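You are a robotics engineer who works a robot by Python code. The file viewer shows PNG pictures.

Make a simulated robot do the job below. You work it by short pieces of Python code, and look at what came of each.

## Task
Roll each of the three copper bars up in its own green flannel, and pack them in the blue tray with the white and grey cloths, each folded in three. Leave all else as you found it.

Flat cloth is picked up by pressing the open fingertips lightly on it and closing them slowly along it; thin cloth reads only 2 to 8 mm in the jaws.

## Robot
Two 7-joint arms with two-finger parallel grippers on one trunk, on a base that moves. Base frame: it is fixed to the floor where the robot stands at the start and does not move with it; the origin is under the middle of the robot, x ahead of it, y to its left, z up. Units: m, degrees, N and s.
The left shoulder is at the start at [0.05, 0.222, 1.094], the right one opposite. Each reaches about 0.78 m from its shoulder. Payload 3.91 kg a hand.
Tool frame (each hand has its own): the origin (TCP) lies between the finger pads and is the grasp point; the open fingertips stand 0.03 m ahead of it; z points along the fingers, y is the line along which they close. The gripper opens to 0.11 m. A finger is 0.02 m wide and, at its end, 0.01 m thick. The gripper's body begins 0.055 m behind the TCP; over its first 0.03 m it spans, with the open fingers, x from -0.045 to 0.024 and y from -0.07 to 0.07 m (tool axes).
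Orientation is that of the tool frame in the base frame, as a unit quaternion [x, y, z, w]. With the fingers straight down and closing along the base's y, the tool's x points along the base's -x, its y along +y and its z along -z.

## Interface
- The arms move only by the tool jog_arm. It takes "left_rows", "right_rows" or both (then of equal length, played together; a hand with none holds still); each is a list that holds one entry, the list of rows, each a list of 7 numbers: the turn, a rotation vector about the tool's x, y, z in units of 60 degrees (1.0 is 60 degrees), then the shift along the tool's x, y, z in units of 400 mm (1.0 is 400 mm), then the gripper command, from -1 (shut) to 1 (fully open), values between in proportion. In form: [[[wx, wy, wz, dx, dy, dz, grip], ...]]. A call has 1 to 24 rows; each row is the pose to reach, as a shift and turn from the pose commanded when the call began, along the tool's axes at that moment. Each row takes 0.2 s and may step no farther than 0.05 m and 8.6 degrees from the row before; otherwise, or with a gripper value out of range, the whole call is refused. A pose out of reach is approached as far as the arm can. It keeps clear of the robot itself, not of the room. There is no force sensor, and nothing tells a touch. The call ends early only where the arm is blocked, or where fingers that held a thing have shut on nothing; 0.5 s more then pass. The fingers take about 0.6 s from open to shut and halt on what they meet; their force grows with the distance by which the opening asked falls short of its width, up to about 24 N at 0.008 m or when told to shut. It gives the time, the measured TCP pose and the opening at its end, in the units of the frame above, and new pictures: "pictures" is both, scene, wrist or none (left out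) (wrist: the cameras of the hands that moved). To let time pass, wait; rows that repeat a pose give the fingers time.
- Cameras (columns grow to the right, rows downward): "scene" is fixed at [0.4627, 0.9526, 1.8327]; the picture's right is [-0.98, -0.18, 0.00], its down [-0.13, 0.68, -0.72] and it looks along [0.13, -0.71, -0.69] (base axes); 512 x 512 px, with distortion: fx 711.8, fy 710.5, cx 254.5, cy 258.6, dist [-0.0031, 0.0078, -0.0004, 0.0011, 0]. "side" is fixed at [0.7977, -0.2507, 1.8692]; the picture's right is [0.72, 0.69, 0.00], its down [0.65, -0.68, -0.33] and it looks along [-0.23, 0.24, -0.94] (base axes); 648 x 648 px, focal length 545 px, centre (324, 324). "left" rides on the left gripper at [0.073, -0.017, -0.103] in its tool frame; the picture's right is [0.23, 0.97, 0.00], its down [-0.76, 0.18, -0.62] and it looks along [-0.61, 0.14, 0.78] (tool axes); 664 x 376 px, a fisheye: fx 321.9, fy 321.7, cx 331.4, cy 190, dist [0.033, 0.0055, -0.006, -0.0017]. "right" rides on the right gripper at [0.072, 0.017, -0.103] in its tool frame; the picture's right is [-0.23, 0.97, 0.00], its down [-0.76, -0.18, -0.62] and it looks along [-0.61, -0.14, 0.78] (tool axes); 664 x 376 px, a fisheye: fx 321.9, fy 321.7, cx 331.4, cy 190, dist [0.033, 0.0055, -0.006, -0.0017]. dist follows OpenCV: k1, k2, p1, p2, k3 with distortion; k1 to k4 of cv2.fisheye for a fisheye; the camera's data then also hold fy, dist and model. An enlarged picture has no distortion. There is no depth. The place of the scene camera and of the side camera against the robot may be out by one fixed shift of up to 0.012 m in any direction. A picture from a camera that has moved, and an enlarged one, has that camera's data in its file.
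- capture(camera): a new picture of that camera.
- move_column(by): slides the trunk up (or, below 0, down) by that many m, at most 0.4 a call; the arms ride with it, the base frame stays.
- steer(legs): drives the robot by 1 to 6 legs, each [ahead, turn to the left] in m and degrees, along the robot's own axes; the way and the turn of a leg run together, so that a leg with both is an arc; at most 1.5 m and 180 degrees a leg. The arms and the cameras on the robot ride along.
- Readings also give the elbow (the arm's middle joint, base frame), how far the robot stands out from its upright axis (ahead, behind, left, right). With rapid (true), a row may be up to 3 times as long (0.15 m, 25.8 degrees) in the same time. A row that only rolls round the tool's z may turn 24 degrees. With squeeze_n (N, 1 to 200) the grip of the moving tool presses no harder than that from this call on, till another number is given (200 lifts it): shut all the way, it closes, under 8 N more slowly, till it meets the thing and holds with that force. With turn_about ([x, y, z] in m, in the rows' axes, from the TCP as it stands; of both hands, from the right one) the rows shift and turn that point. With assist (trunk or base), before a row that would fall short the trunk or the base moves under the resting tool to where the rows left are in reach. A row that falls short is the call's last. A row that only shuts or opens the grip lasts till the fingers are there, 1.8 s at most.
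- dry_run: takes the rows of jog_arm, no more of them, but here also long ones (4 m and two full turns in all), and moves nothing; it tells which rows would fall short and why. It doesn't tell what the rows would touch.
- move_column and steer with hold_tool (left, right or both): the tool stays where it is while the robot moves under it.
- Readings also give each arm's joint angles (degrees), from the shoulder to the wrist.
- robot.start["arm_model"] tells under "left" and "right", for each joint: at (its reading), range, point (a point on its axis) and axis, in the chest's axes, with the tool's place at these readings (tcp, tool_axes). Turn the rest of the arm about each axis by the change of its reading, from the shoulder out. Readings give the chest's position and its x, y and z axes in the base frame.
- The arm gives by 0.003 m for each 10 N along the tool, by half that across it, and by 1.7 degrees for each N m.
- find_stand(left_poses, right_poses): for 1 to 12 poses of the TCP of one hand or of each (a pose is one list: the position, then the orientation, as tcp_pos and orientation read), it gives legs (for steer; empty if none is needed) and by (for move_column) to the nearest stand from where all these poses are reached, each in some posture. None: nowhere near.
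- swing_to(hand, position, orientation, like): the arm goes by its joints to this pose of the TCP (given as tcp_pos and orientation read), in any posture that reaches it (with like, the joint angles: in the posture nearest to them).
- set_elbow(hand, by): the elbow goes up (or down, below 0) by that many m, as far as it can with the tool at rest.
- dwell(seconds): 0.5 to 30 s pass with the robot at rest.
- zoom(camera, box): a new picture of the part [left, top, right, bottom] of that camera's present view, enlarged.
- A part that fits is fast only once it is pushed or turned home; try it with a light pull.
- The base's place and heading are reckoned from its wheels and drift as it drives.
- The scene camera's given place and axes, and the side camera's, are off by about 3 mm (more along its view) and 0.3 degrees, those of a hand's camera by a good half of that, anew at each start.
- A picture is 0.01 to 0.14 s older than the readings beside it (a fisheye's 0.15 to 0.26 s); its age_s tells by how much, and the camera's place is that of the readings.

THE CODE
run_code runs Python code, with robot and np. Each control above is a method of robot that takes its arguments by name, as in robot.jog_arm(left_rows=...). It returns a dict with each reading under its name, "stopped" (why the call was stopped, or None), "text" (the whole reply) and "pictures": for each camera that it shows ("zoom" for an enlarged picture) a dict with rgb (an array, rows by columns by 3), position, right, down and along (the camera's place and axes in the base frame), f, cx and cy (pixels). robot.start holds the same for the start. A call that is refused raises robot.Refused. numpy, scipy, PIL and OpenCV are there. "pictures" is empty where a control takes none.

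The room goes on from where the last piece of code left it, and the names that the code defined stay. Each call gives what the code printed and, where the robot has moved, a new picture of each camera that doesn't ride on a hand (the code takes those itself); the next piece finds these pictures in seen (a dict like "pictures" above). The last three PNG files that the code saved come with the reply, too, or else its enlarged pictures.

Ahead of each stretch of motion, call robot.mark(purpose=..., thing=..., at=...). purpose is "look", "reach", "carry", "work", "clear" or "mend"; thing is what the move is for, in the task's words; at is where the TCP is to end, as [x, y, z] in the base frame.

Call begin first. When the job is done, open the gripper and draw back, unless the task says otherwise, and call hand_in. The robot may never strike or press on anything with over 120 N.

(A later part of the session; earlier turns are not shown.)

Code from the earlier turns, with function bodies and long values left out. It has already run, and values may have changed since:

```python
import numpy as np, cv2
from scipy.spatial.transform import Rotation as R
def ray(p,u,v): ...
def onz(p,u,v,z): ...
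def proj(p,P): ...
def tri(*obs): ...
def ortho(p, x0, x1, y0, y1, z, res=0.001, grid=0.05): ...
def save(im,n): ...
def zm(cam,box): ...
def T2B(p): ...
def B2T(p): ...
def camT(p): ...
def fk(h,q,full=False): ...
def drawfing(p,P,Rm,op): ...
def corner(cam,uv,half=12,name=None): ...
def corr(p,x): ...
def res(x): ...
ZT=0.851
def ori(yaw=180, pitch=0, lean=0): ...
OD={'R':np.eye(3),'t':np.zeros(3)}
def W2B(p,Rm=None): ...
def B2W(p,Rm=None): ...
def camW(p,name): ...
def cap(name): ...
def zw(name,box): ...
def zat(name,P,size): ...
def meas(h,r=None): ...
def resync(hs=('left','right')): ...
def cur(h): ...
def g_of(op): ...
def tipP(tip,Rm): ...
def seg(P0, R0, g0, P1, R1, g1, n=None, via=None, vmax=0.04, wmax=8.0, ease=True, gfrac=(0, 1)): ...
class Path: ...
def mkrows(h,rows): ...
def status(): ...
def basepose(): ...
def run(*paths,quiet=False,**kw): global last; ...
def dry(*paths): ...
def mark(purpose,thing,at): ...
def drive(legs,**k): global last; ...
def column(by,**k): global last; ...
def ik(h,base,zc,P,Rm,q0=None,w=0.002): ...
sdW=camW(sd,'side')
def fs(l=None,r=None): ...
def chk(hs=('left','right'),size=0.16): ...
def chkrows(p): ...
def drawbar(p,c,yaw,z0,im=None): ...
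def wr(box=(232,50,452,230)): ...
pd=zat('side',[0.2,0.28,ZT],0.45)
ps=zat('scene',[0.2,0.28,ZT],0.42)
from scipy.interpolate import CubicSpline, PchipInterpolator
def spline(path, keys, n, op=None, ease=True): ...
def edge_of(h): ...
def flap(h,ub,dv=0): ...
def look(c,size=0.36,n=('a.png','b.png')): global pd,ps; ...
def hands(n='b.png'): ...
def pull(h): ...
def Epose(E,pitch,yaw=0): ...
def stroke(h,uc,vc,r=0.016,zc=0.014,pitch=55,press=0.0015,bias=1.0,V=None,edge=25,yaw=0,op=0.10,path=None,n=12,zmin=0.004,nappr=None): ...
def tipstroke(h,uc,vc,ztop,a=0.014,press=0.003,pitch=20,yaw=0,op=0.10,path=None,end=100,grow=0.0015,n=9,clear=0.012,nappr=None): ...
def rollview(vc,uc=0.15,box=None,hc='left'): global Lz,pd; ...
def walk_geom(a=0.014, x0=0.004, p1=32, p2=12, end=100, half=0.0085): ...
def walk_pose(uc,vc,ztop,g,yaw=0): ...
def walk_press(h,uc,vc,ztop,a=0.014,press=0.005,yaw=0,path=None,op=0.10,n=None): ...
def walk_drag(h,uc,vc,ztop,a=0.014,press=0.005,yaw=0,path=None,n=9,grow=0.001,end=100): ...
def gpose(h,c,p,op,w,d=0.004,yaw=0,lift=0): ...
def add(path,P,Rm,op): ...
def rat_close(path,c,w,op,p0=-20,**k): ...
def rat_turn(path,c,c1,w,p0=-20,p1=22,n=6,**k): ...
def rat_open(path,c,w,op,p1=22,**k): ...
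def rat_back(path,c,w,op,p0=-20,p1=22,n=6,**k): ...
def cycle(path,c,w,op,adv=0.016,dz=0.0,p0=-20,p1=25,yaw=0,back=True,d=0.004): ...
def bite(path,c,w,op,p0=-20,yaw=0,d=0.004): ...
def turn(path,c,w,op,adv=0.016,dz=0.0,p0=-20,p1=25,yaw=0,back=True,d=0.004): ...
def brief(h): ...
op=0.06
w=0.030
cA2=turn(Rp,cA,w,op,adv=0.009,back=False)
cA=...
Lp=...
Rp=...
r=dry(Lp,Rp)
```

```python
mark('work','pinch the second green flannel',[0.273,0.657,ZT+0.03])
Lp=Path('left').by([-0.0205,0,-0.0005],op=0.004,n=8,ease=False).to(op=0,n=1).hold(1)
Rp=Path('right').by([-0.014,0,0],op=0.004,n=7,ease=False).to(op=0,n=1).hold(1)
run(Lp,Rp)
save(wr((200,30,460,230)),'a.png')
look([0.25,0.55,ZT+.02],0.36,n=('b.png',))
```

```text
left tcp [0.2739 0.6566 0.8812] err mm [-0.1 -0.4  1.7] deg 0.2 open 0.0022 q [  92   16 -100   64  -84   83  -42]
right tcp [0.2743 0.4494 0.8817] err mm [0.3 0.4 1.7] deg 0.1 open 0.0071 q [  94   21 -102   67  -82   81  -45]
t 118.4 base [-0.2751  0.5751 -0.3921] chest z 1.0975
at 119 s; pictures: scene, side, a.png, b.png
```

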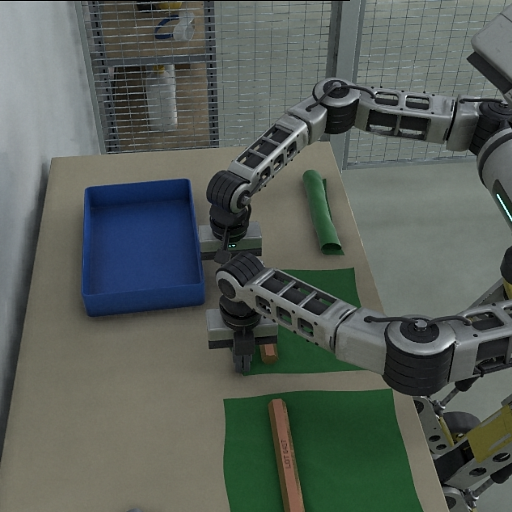

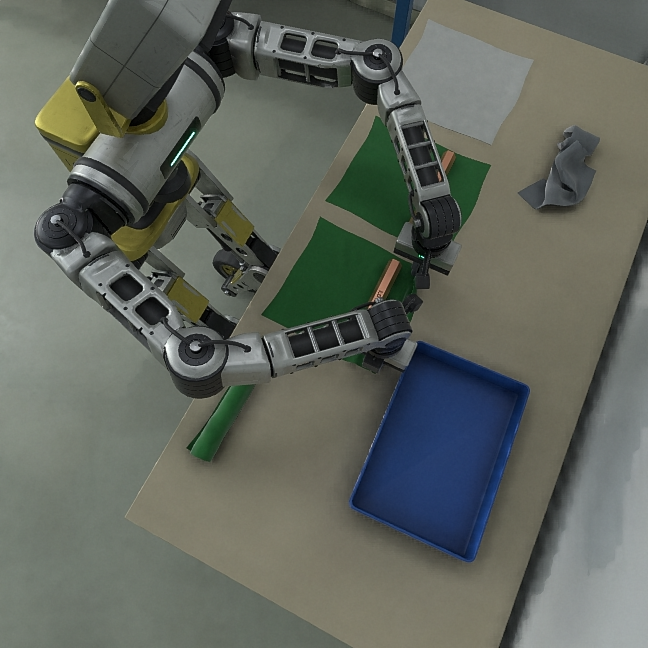

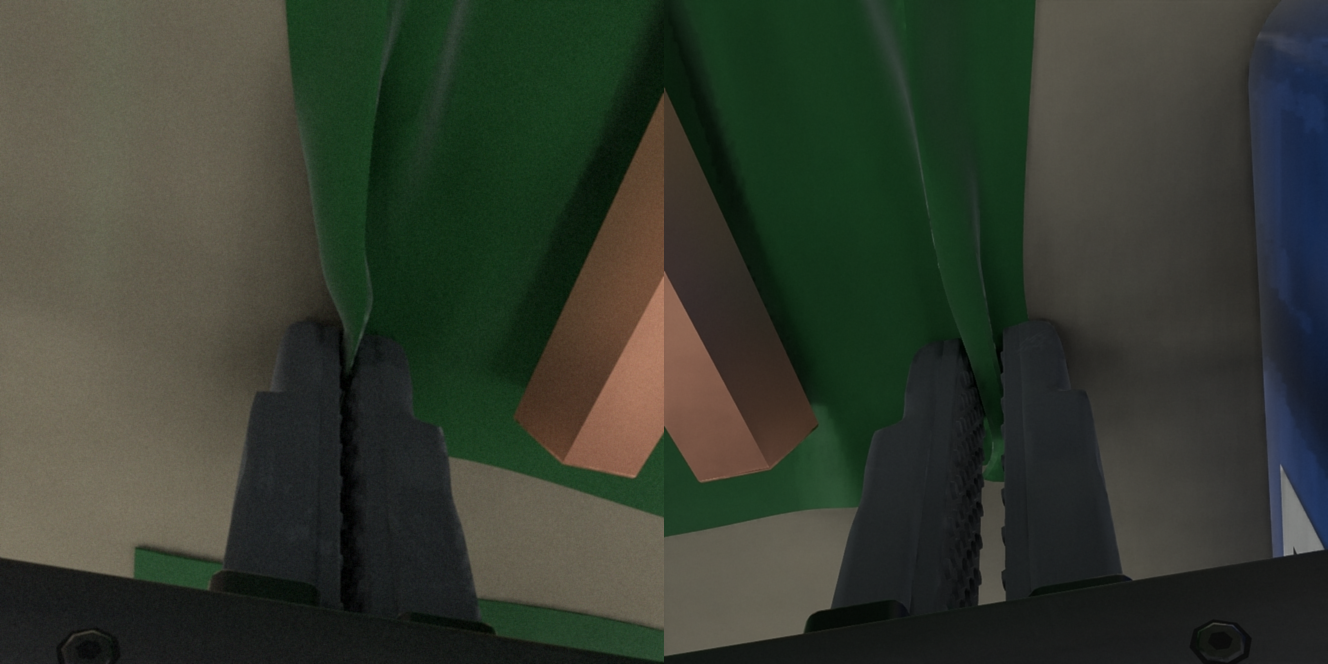

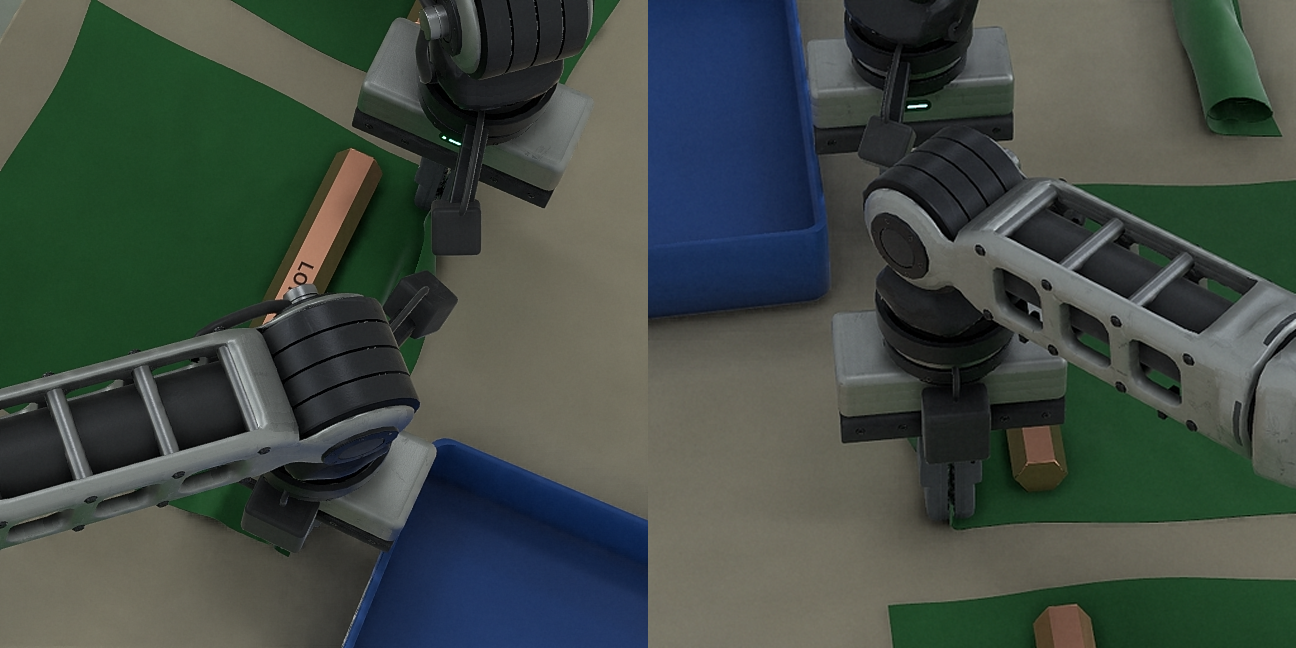

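```python
def tip_of(h):
    P,Rm=cur(h);return P+0.03*Rm[:,2]
def tspline(path,keys,n,yaw,ease=True,base=0):
    t=np.array([k[0] for k in keys]);Pp=PchipInterpolator(t,np.array([np.r_[k[1],k[2]] for k in keys]))
    for i in range(1,n+1):
        x=i/n
        if ease: x=x*x/(2*.15*.85) if x<.15 else (1-(1-x)**2/(2*.15*.85) if x>.85 else (x-.075)/.85)
        v=Pp(x);Rm=R.from_rotvec([0,0,np.radians(base)]).as_matrix()@ori(yaw,v[3]);P=v[:3]-0.03*Rm[:,2]
        path.rows.append((P,Rm,path.g))
    path.P,path.R=P,Rm;return path
def flap2(h,ub):
    T=tip_of(h);v=T[1]
    return tspline(Path(h),[(0,T,0),(0.2,[ub+0.039,v,ZT+0.017],4),(0.4,[ub+0.026,v,ZT+0.034],12),(0.6,[ub+0.004,v,ZT+0.040],22),(0.82,[ub-0.018,v,ZT+0.037],33),(1,[ub-0.034,v,ZT+0.027],40)],14,90 if h=='left' else -90)
Lp=flap2('left',0.228);Rp=flap2('right',0.228)
print(chkrows(Lp),chkrows(Rp))
mark('work','lay the flannel edge over the second bar',Lp.P)
r=dry(Lp,Rp)
if 'every row' in r['text']: run(Lp,Rp)
look([0.2,0.55,ZT+.02],0.33);hands()
```

```text
(np.float64(0.012), np.float64(4.3)) (np.float64(0.012), np.float64(4.3))
dry 14 rows: every row is in reach
left tcp [0.1748 0.657  0.9011] err mm [ 0.  -0.   0.1] deg 0.2 open 0.0022 q [ 101   30 -112  123 -132   77   14]
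right tcp [0.1752 0.4494 0.9006] err mm [ 0.5  0.4 -0.4] deg 0.2 open 0.0068 q [ 101   39 -112  126 -134   74    9]
t 121.8 base [-0.2751  0.5751 -0.3921] chest z 1.0966
at 122 s; pictures: scene, side, a.png, b.png
```

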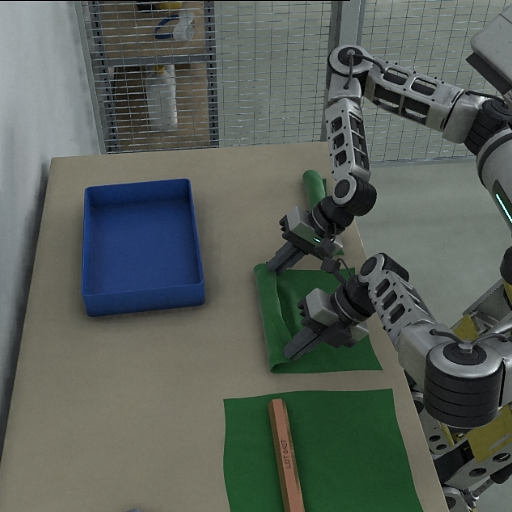

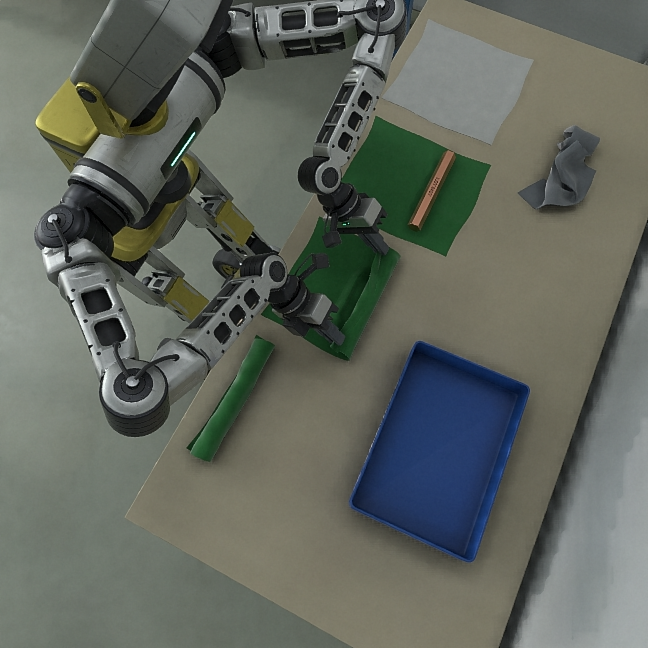

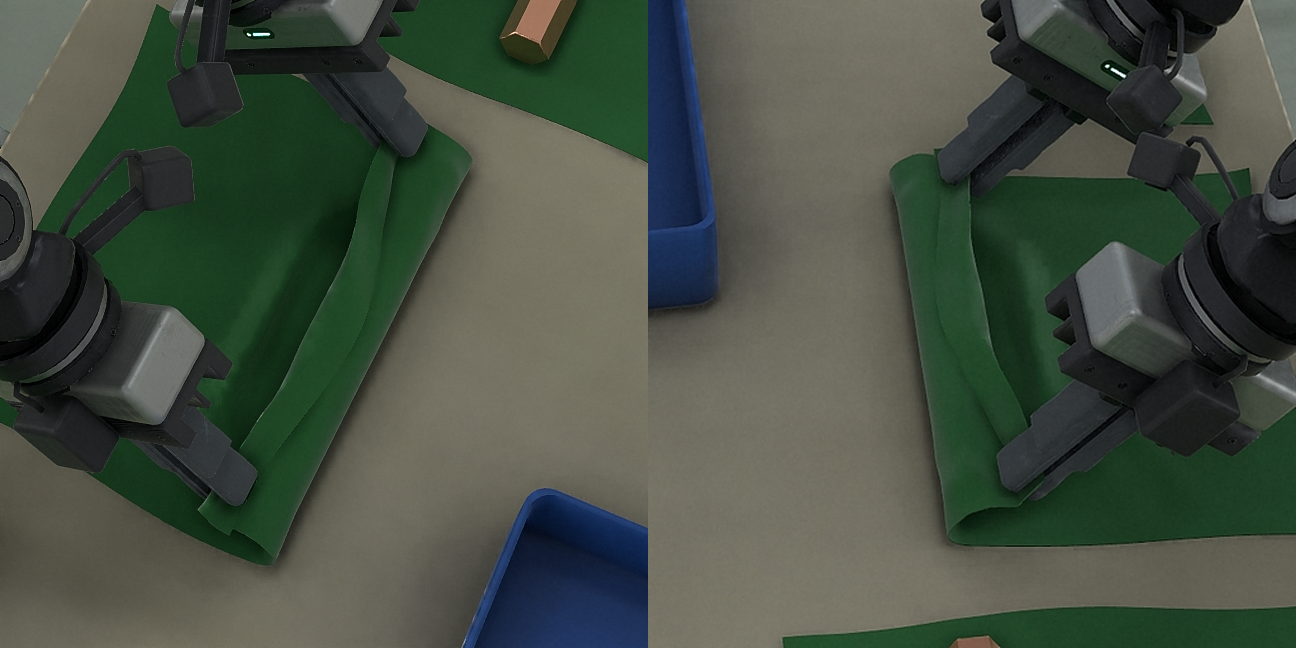

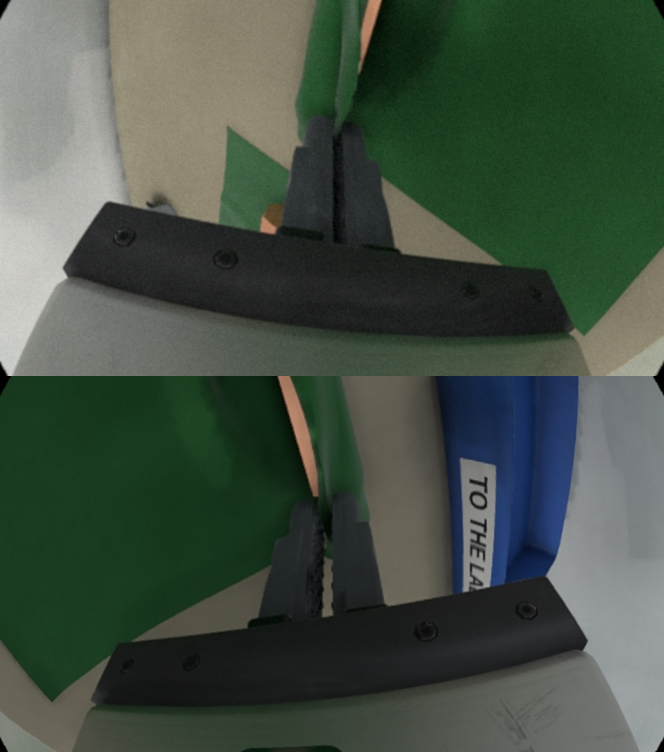

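```python
print(onz(pd,470,160,ZT+.012),onz(pd,274,562,ZT+.012),onz(pd,385,360,ZT+.014))
def pull2(h,u1):
    T=tip_of(h);v=T[1]
    p=tspline(Path(h),[(0,T,40),(0.6,[u1+0.008,v,ZT+0.026],44),(1,[u1,v,ZT+0.020],46)],6,90 if h=='left' else -90)
    return p
Lp=pull2('left',0.170);Rp=pull2('right',0.170)
r=dry(Lp,Rp)
if 'every row' in r['text']: run(Lp,Rp)
look([0.18,0.55,ZT+.02],0.33);hands()
```

```text
[0.2274 0.672  0.863 ] [0.2297 0.4285 0.863 ] [0.2344 0.5488 0.865 ]
dry 6 rows: every row is in reach
left tcp [0.1482 0.6566 0.8922] err mm [-0.2 -0.4  0.4] deg 0.4 open 0.0022 q [  98   30 -115  130 -143   83   22]
right tcp [0.1482 0.449  0.8923] err mm [-0.2 -0.   0.5] deg 0.3 open 0.0028 q [  98   39 -116  134 -147   80   18]
t 123.3 base [-0.2751  0.5751 -0.3921] chest z 1.0971
at 124 s; pictures: scene, side, a.png, b.png
```

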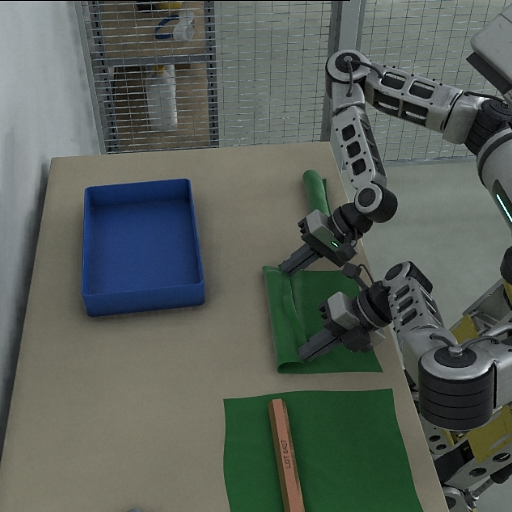

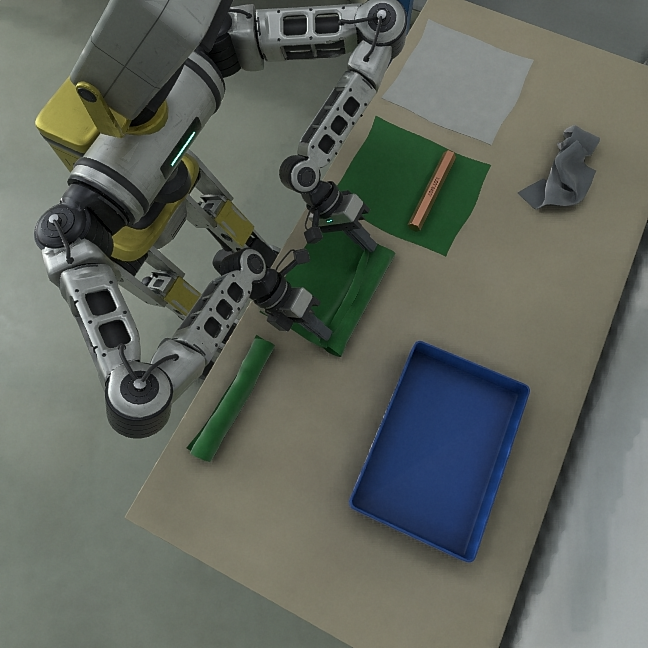

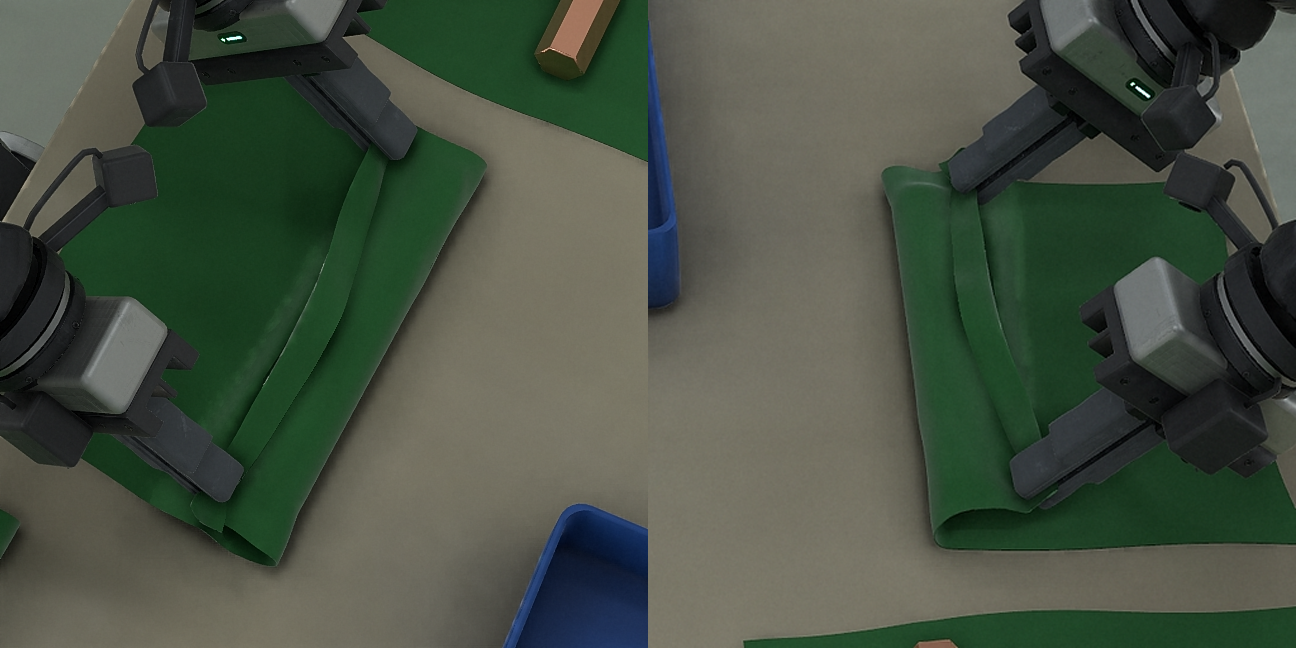

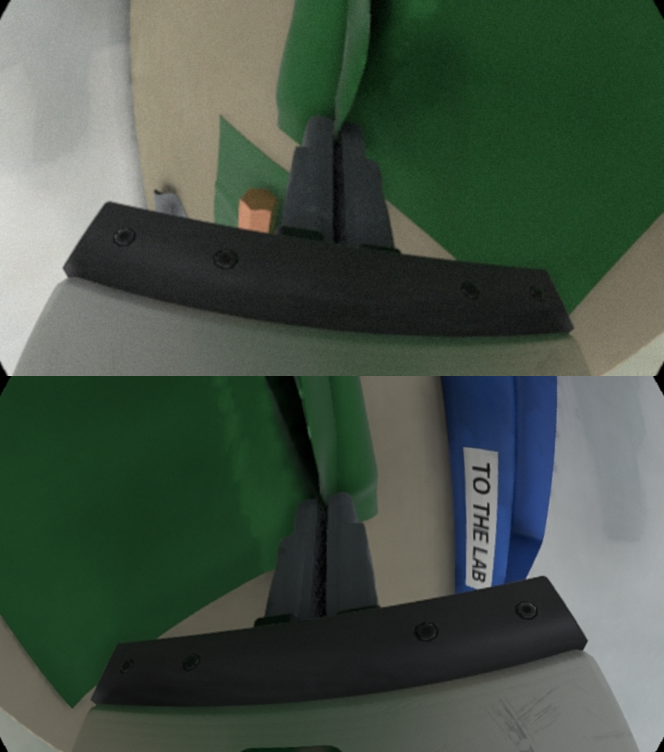

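```python
mark('clear','second green flannel',[0.13,0.80,0.97])
Lp=Path('left').by([0,0,0.002],op=0.022,n=2).by([-0.028,0,0.008],n=4).to([0.13,0.82,0.98],ori(90,15),op=0.035,via=[[0.12,0.66,0.97]],n=9)
Rp=Path('right').by([0,0,0.002],op=0.022,n=2).by([-0.028,0,0.008],n=4).to([0.19,0.552,0.945],ori(-90,-10),op=0.06,via=[[0.12,0.45,0.96],[0.17,0.53,0.96]],n=9)
print(chkrows(Lp),chkrows(Rp))
r=dry(Lp,Rp)
if 'every row' in r['text']: run(Lp,Rp)
look([0.18,0.55,ZT+.02],0.33);hands()
```

```text
(np.float64(0.027), np.float64(4.3)) (np.float64(0.021), np.float64(7.8))
dry 15 rows: every row is in reach
left tcp [0.129  0.8205 0.9801] err mm [-1.   0.5  0.1] deg 0.4 open 0.035 q [ 114   65 -103  124  -90   83  -31]
right tcp [0.1891 0.5522 0.945 ] err mm [-0.9  0.2  0. ] deg 0.3 open 0.0601 q [ 99  12 -97  74 -71  92 -29]
t 127.6 base [-0.2751  0.5751 -0.3921] chest z 1.0976
at 128 s; pictures: scene, side, a.png, b.png
```

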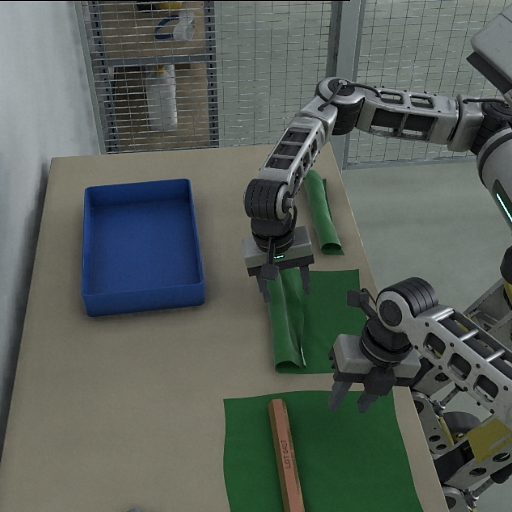

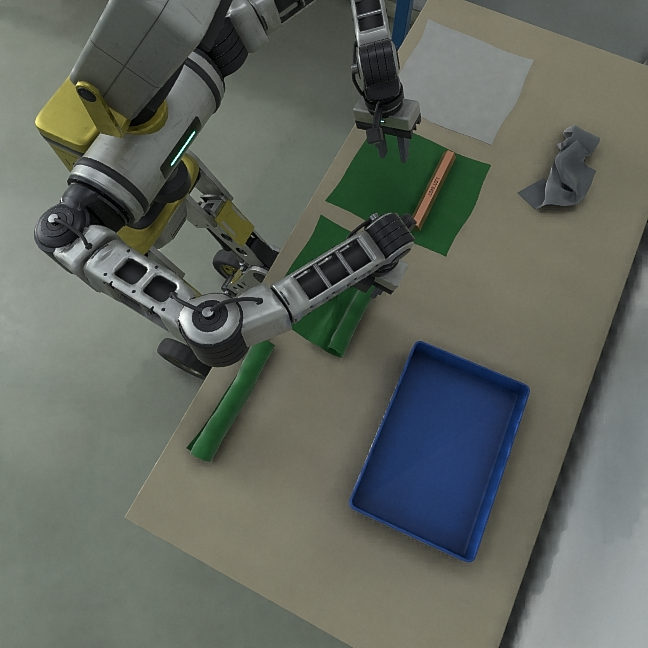

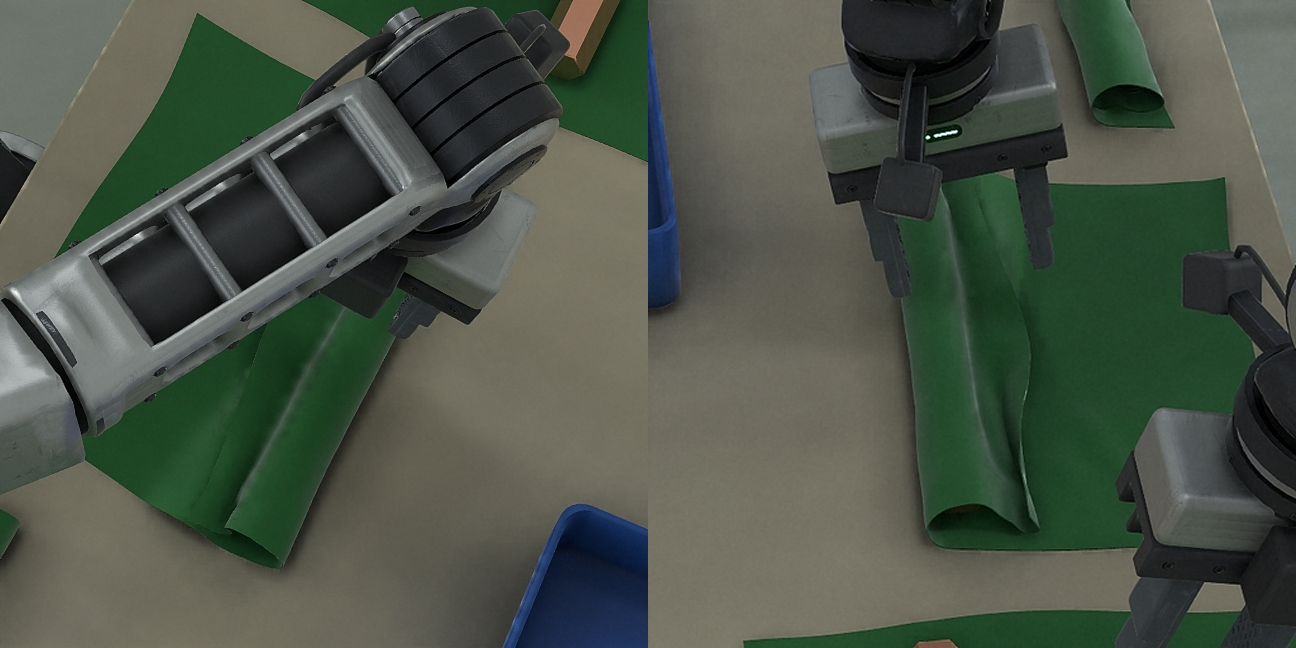

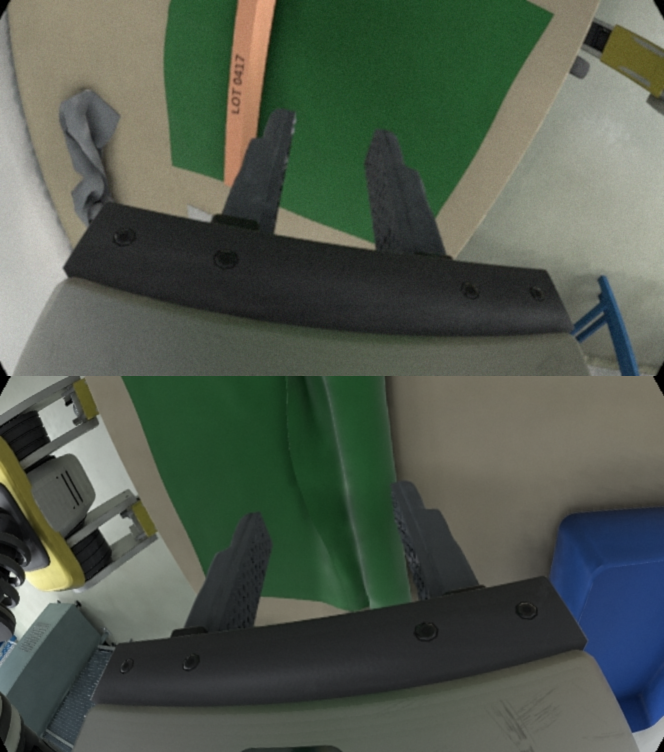

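```python
for p in((282,563),(320,478),(388,340)): print(onz(pd,*p,ZT+.014))
k=512/648
for p in((904,300),(915,400),(923,510)): print('sc',onz(ps,(p[0]-648)*k,p[1]*k,ZT+.014))
for p in((245,490),(335,330)): print('front',onz(pd,*p,ZT+.024))
Z=zat('scene',[0.2,0.65,ZT+.012],0.12);save(cv2.convertScaleAbs(drawbar(Z,(0.2,0.554),0,ZT+.001),alpha=1.8),'a.png')
Z=zat('side',[0.2,0.45,ZT+.012],0.12);save(cv2.convertScaleAbs(drawbar(Z,(0.2,0.554),0,ZT+.001),alpha=1.8),'b.png')
```

```text
[0.2148 0.4288 0.865 ]
[0.2126 0.4768 0.865 ]
[0.2117 0.5592 0.865 ]
sc [0.2123 0.5237 0.865 ]
sc [0.2153 0.5915 0.865 ]
sc [0.2203 0.6603 0.865 ]
front [0.1832 0.4515 0.875 ]
front [0.1864 0.5482 0.875 ]
at 128 s; pictures: a.png, b.png
```

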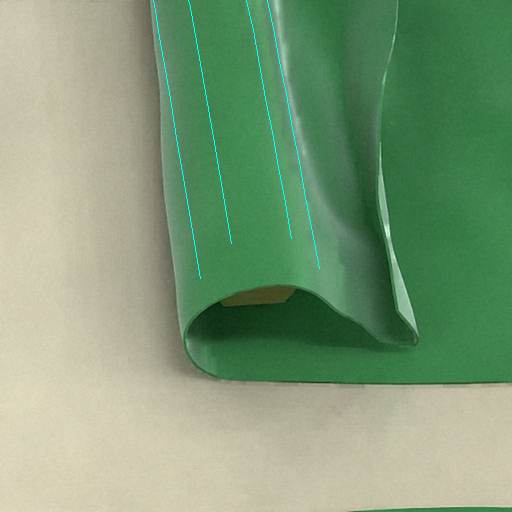

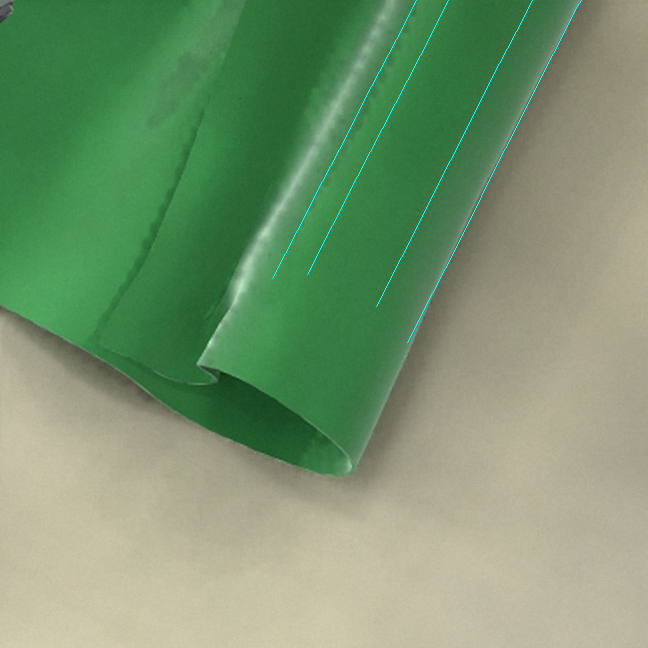

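```python
cB=np.array([0.198,0.552,0.8648]);w=0.028;op=0.058
P0,R0=gpose('right',cB,-20,op,w)
mark('work','roll the second bar up in its flannel',P0)
Rp=Path('right').to(P0,R0,op=op,via=[P0+[0.008,0,0.025]],n=5);bite(Rp,cB,w,op);run(Rp,quiet=True);brief('right')
for i,dz in enumerate((0.0005,0.0007,0.0005)):
    Rp=Path('right');cB=turn(Rp,cB,w,op,adv=0.016,dz=dz);bite(Rp,cB,w,op);run(Rp,quiet=True);brief('right')
Rp=Path('right');cB=turn(Rp,cB,w,op,adv=0.016,dz=0.0003);bite(Rp,cB,w,op);run(Rp,quiet=True);brief('right')
look([0.14,0.55,ZT+.02],0.33);hands();print(cB)
```

```text
right open 0.0276 err [-0.4  0.2  1.5] q [ 91   4 -98  55 -69  97 -40]
right open 0.0276 err [-0.2 -0.4  1.3] q [  92    7 -100   62  -67   95  -37]
right open 0.0279 err [-0.6 -0.2  2.2] q [  93    9 -101   68  -66   92  -33]
right open 0.0273 err [-0.6  0.1  1.4] q [  94   11 -102   73  -65   90  -31]
right open 0.0273 err [0.1 0.3 1.9] q [  96   12 -104   78  -64   88  -28]
[0.134  0.552  0.8668]
at 145 s; pictures: scene, side, a.png, b.png
```

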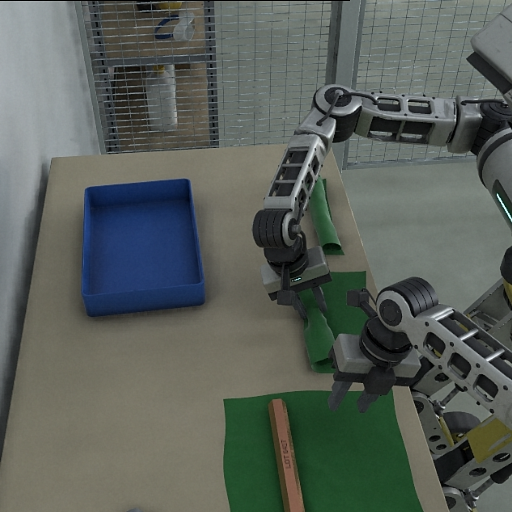

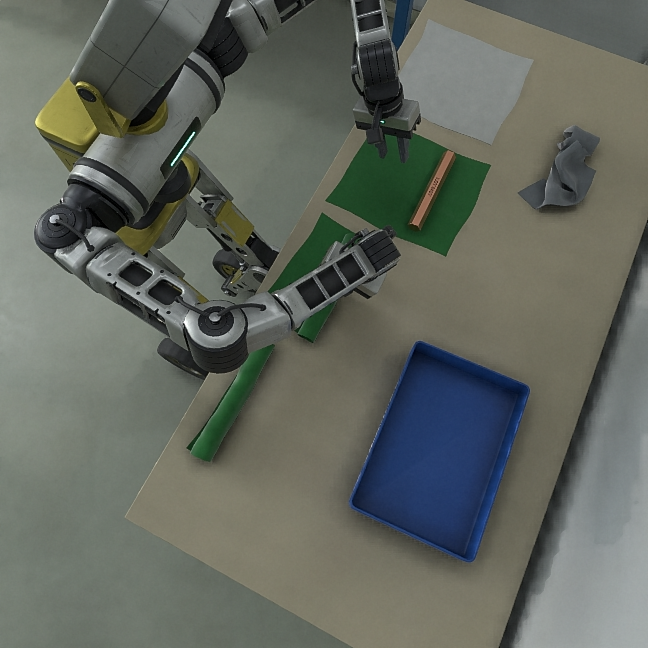

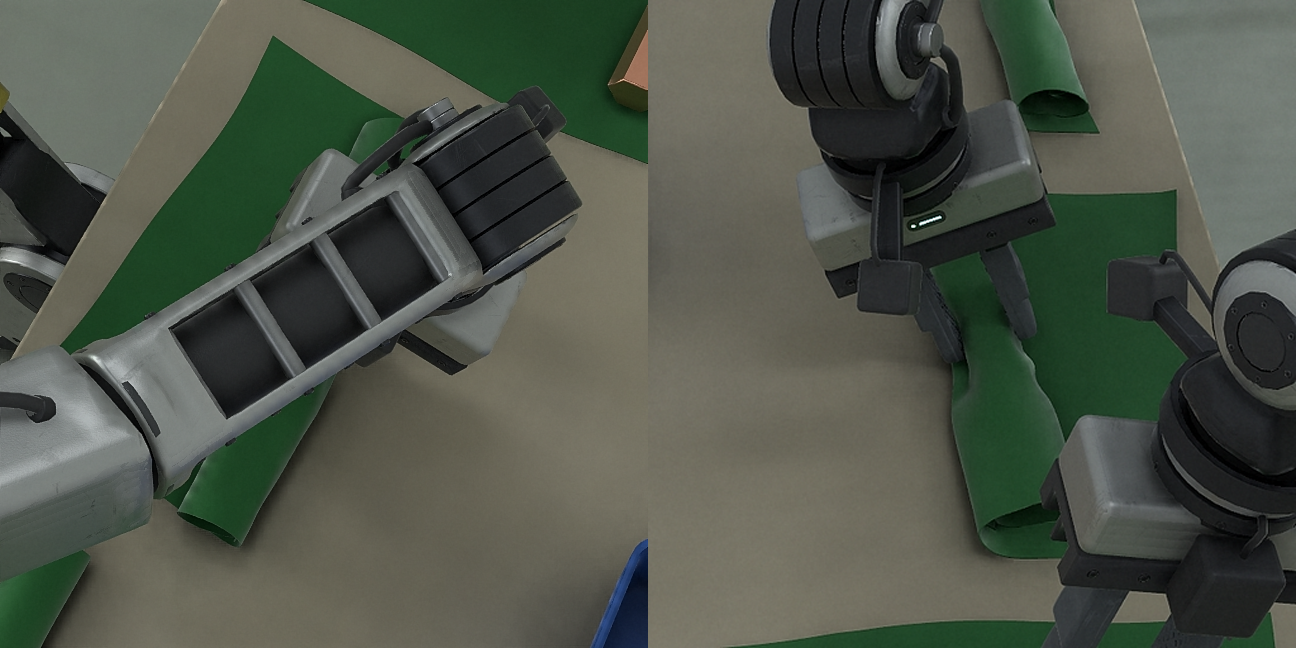

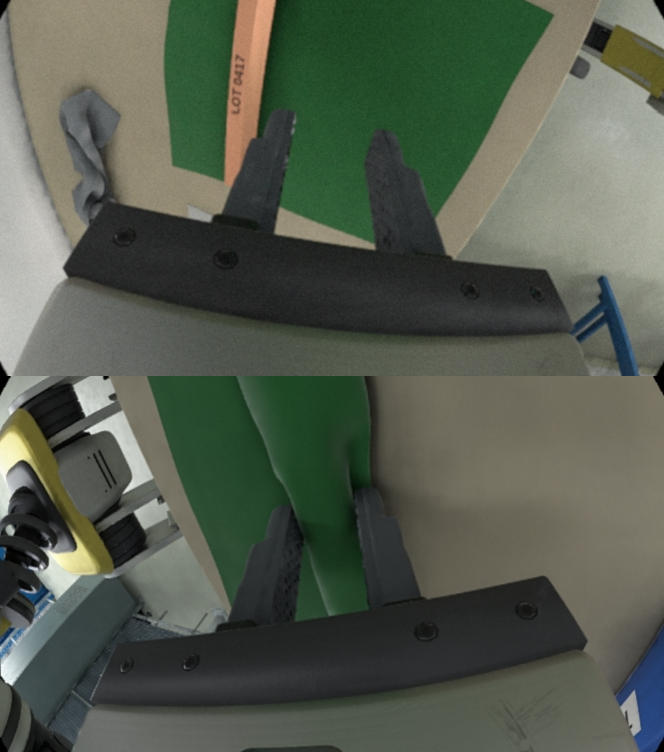

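```python
k=512/648
print(onz(pd,273,37,ZT+.0015),onz(pd,100,295,ZT+.0015),onz(ps,(1176-648)*k,190*k,ZT+.0015))
save(cv2.convertScaleAbs(zat('scene',[0.13,0.65,ZT+.012],0.12)['rgb'],alpha=1.8),'a.png')
save(cv2.convertScaleAbs(zat('side',[0.13,0.45,ZT+.012],0.12)['rgb'],alpha=1.8),'b.png')
```

```text
[0.036  0.6978 0.8525] [0.0239 0.5205 0.8525] [0.0102 0.4464 0.8525]
at 145 s; pictures: a.png, b.png
```

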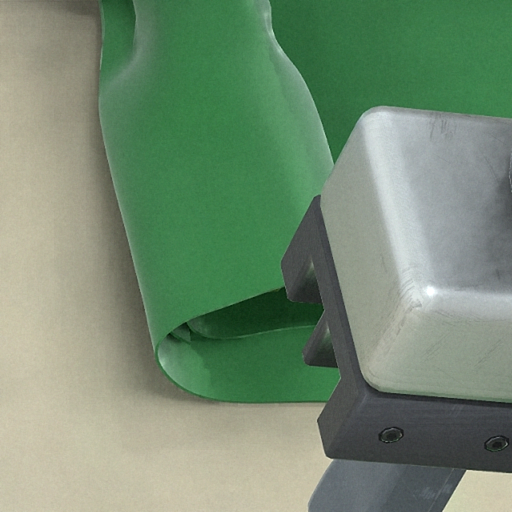

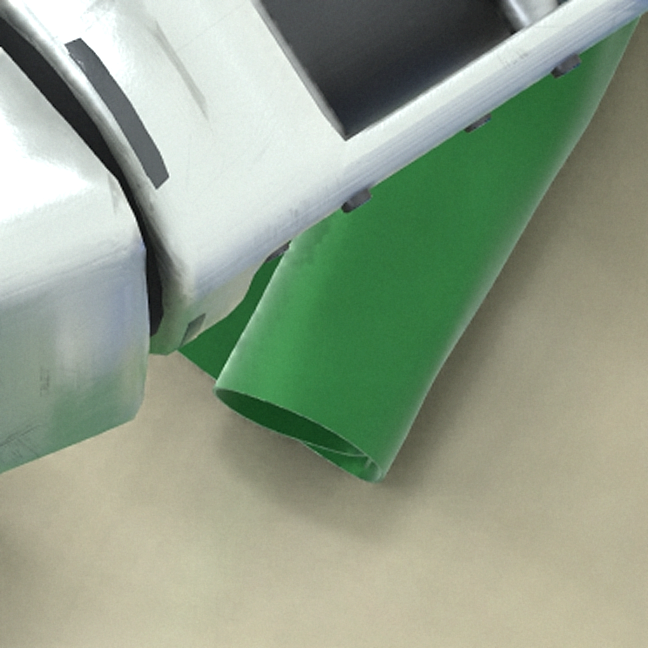

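```python
w=0.029;op=0.062
for i in range(4):
    Rp=Path('right');cB=turn(Rp,cB,w,op,adv=0.011,dz=0.0001);bite(Rp,cB,w,op);run(Rp,quiet=True);brief('right')
look([0.1,0.55,ZT+.02],0.33);hands();print(cB)
```

```text
right open 0.0282 err [0.2 0.4 2.8] q [  97   13 -105   81  -62   87  -26]
right open 0.0282 err [0.  0.7 1.9] q [  98   14 -106   85  -62   85  -25]
right open 0.0279 err [-0.9  0.1  0.9] q [ 100   14 -108   88  -60   82  -23]
right open 0.0285 err [0.2 0.2 1.9] q [ 101   15 -109   91  -59   81  -22]
[0.09   0.552  0.8672]
at 161 s; pictures: scene, side, a.png, b.png
```

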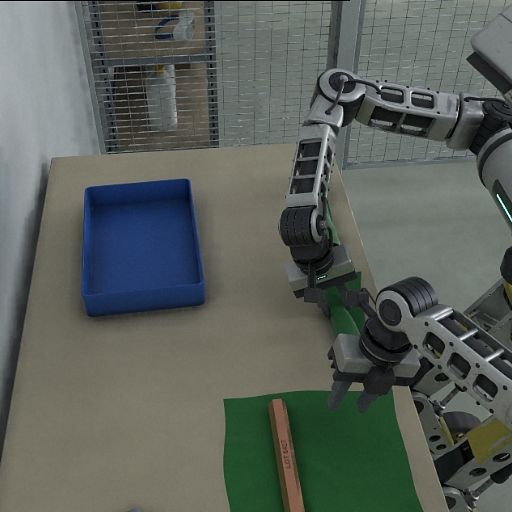

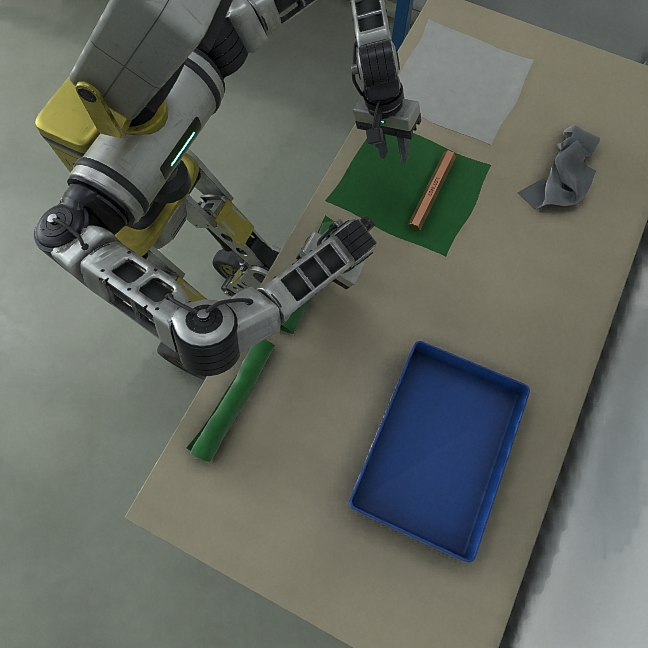

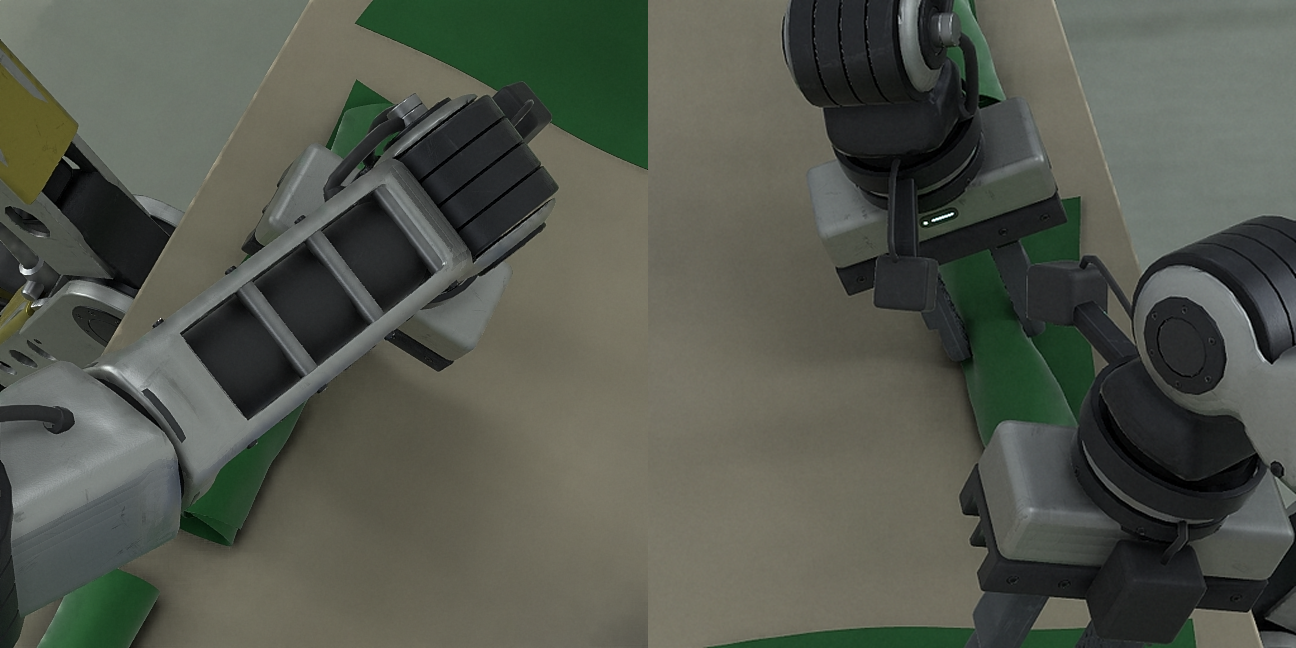

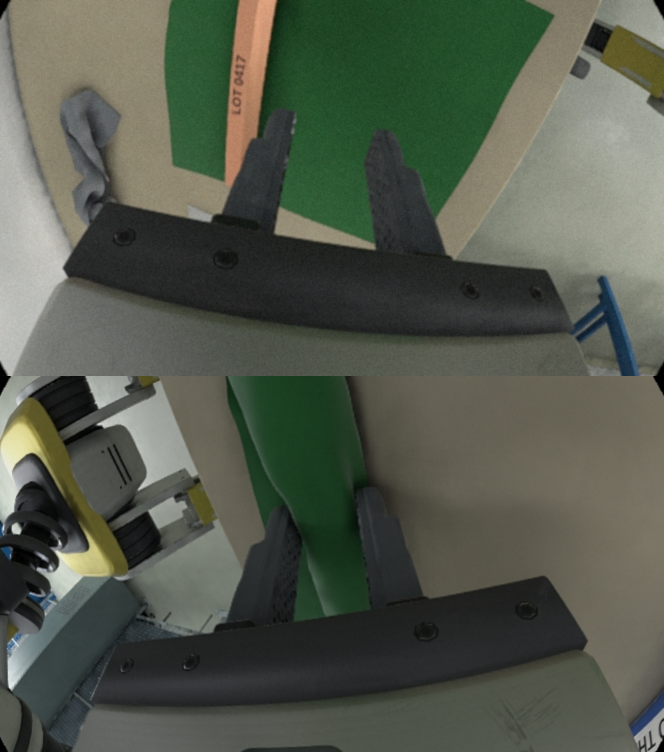

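```python
Rp=Path('right');cB=turn(Rp,cB,w,op,adv=0.010,back=False);Rp.to([0.10,0.50,0.985],ori(-90,10),op=0.04,via=[[0.065,0.552,0.97]],n=6,gfrac=(0.5,1))
print(chkrows(Rp));run(Rp)
rollview(0.55);look([0.1,0.55,ZT+.02],0.33,n=('b.png',));print(cB)
```

```text
(np.float64(0.024), np.float64(7.5))
left tcp [0.1296 0.8203 0.9802] err mm [-0.4  0.3  0.2] deg 0.3 open 0.035 q [ 114   65 -103  124  -90   83  -31]
right tcp [0.0997 0.4996 0.9846] err mm [-0.3 -0.4 -0.4] deg 0.4 open 0.0403 q [ 124   28 -112  118  -75   72   -7]
t 164.6 base [-0.2751  0.5751 -0.3921] chest z 1.0979
[0.08   0.552  0.8672]
at 165 s; pictures: scene, side, a.png, b.png
```

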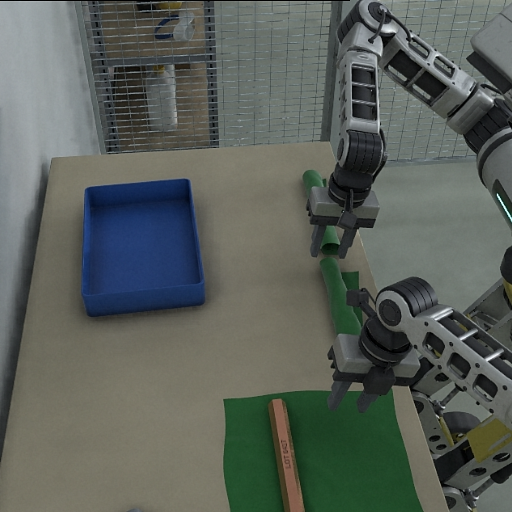

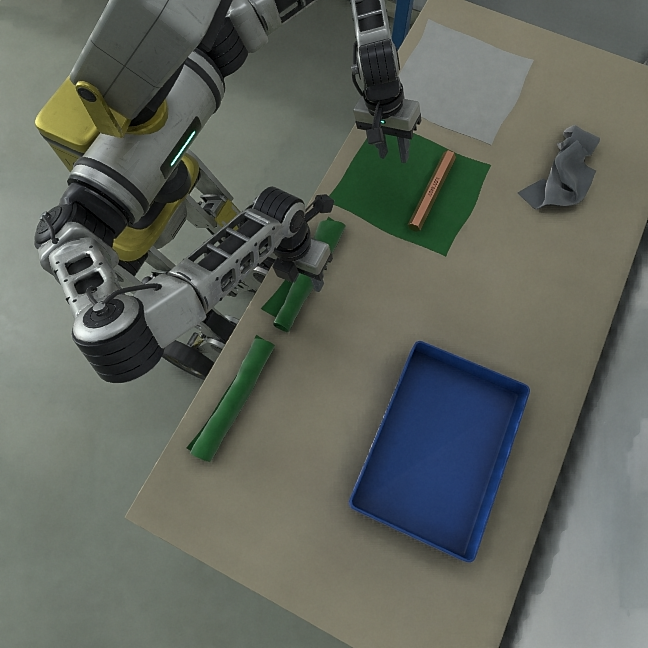

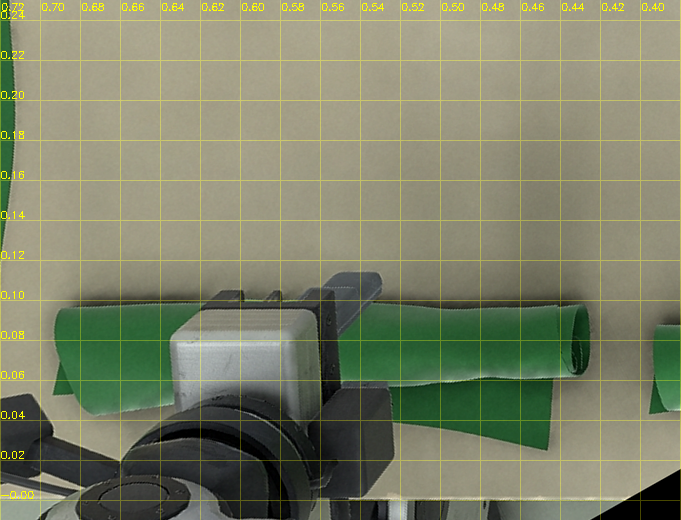

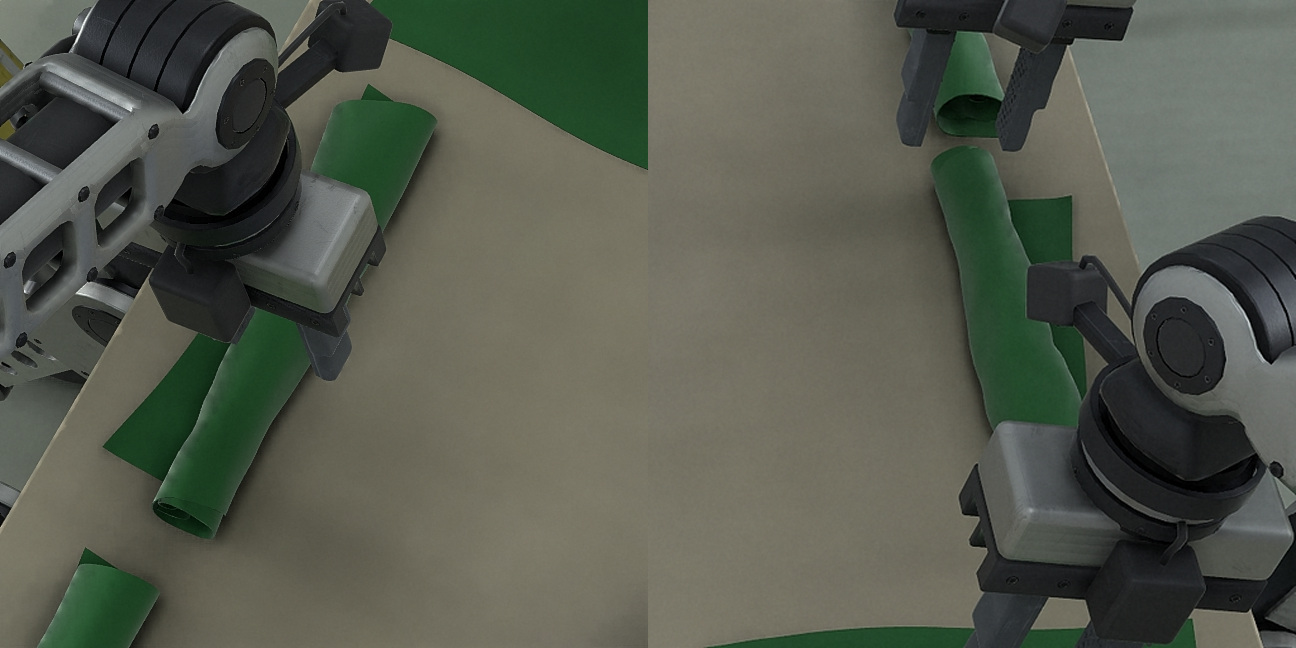

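```python
print(onz(sdW,150,52,0),onz(sdW,135,0,0.2))
for base,zc in(([-0.215,0.75,15],1.097),):
    for nm,h,tp,Rm in[('pinL','left',[0.297,0.948,ZT],ori(90)),('pinR','right',[0.294,0.74,ZT],ori(-90)),('endL','left',[0.15,0.948,ZT+.025],ori(90,35)),('endR','right',[0.15,0.74,ZT+.025],ori(-90,35)),('ratL','left',[0.075,0.845,ZT+.01],ori(90,25)),('ratR','right',[0.075,0.845,ZT+.01],ori(-90,25)),('ratR0','right',[0.2,0.845,ZT+.01],ori(-90,-20))]:
        print(nm,*ik(h,base,zc,tipP(tp,Rm),Rm))
def sim(b,legs):
    b=np.array(b,float)
    for d,t in legs:
        t_=np.radians(t);th=np.radians(b[2]);ch=d if abs(t)<1e-6 else 2*d/t_*np.sin(t_/2)
        b[0]+=ch*np.cos(th+t_/2);b[1]+=ch*np.sin(th+t_/2);b[2]+=t;print('  ',b)
    return b
sim(basepose(),[[0,74],[0.16,0],[0.025,-58]])
```

```text
[-1.2368  1.5391  0.    ] [-1.2744  1.5962  0.2   ]
pinL [ 87  12 -90  62 -92  88 -55] 0.0 0.0 [ 0.34  0.27 -0.02] [ 0.55  0.06 -0.03]
pinR [ 85  33 -87  89 -95  90 -20] 0.0 0.0 [ 0.31 -0.37 -0.02] [ 0.49 -0.14 -0.03]
endL [  76   45  -86  137 -135   85  -13] 0.0 0.0 [ 0.27  0.42 -0.05] [ 0.28  0.13 -0.04]
endR [  91   27 -101  140 -126  104   37] 0.0 0.0 [ 0.32 -0.34  0.  ] [ 0.23 -0.07 -0.04]
ratL [  86   19  -96  138 -122   94   14] 0.0 0.0 [ 0.34  0.3  -0.02] [ 0.21  0.04 -0.04]
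ratR [  94    1 -100  123 -109   98   47] 0.0 0.0 [ 0.35 -0.21  0.02] [ 0.21  0.04 -0.04]
ratR0 [ 83  14 -85  76 -78  96 -13] 0.0 0.0 [ 0.34 -0.28 -0.03] [ 0.5  -0.04 -0.03]
   [-0.2751  0.5751 73.6079]
   [-0.23    0.7286 73.6079]
   [-0.2129  0.7454 15.6079]
at 165 s; pictures: none, as the robot has not moved
```

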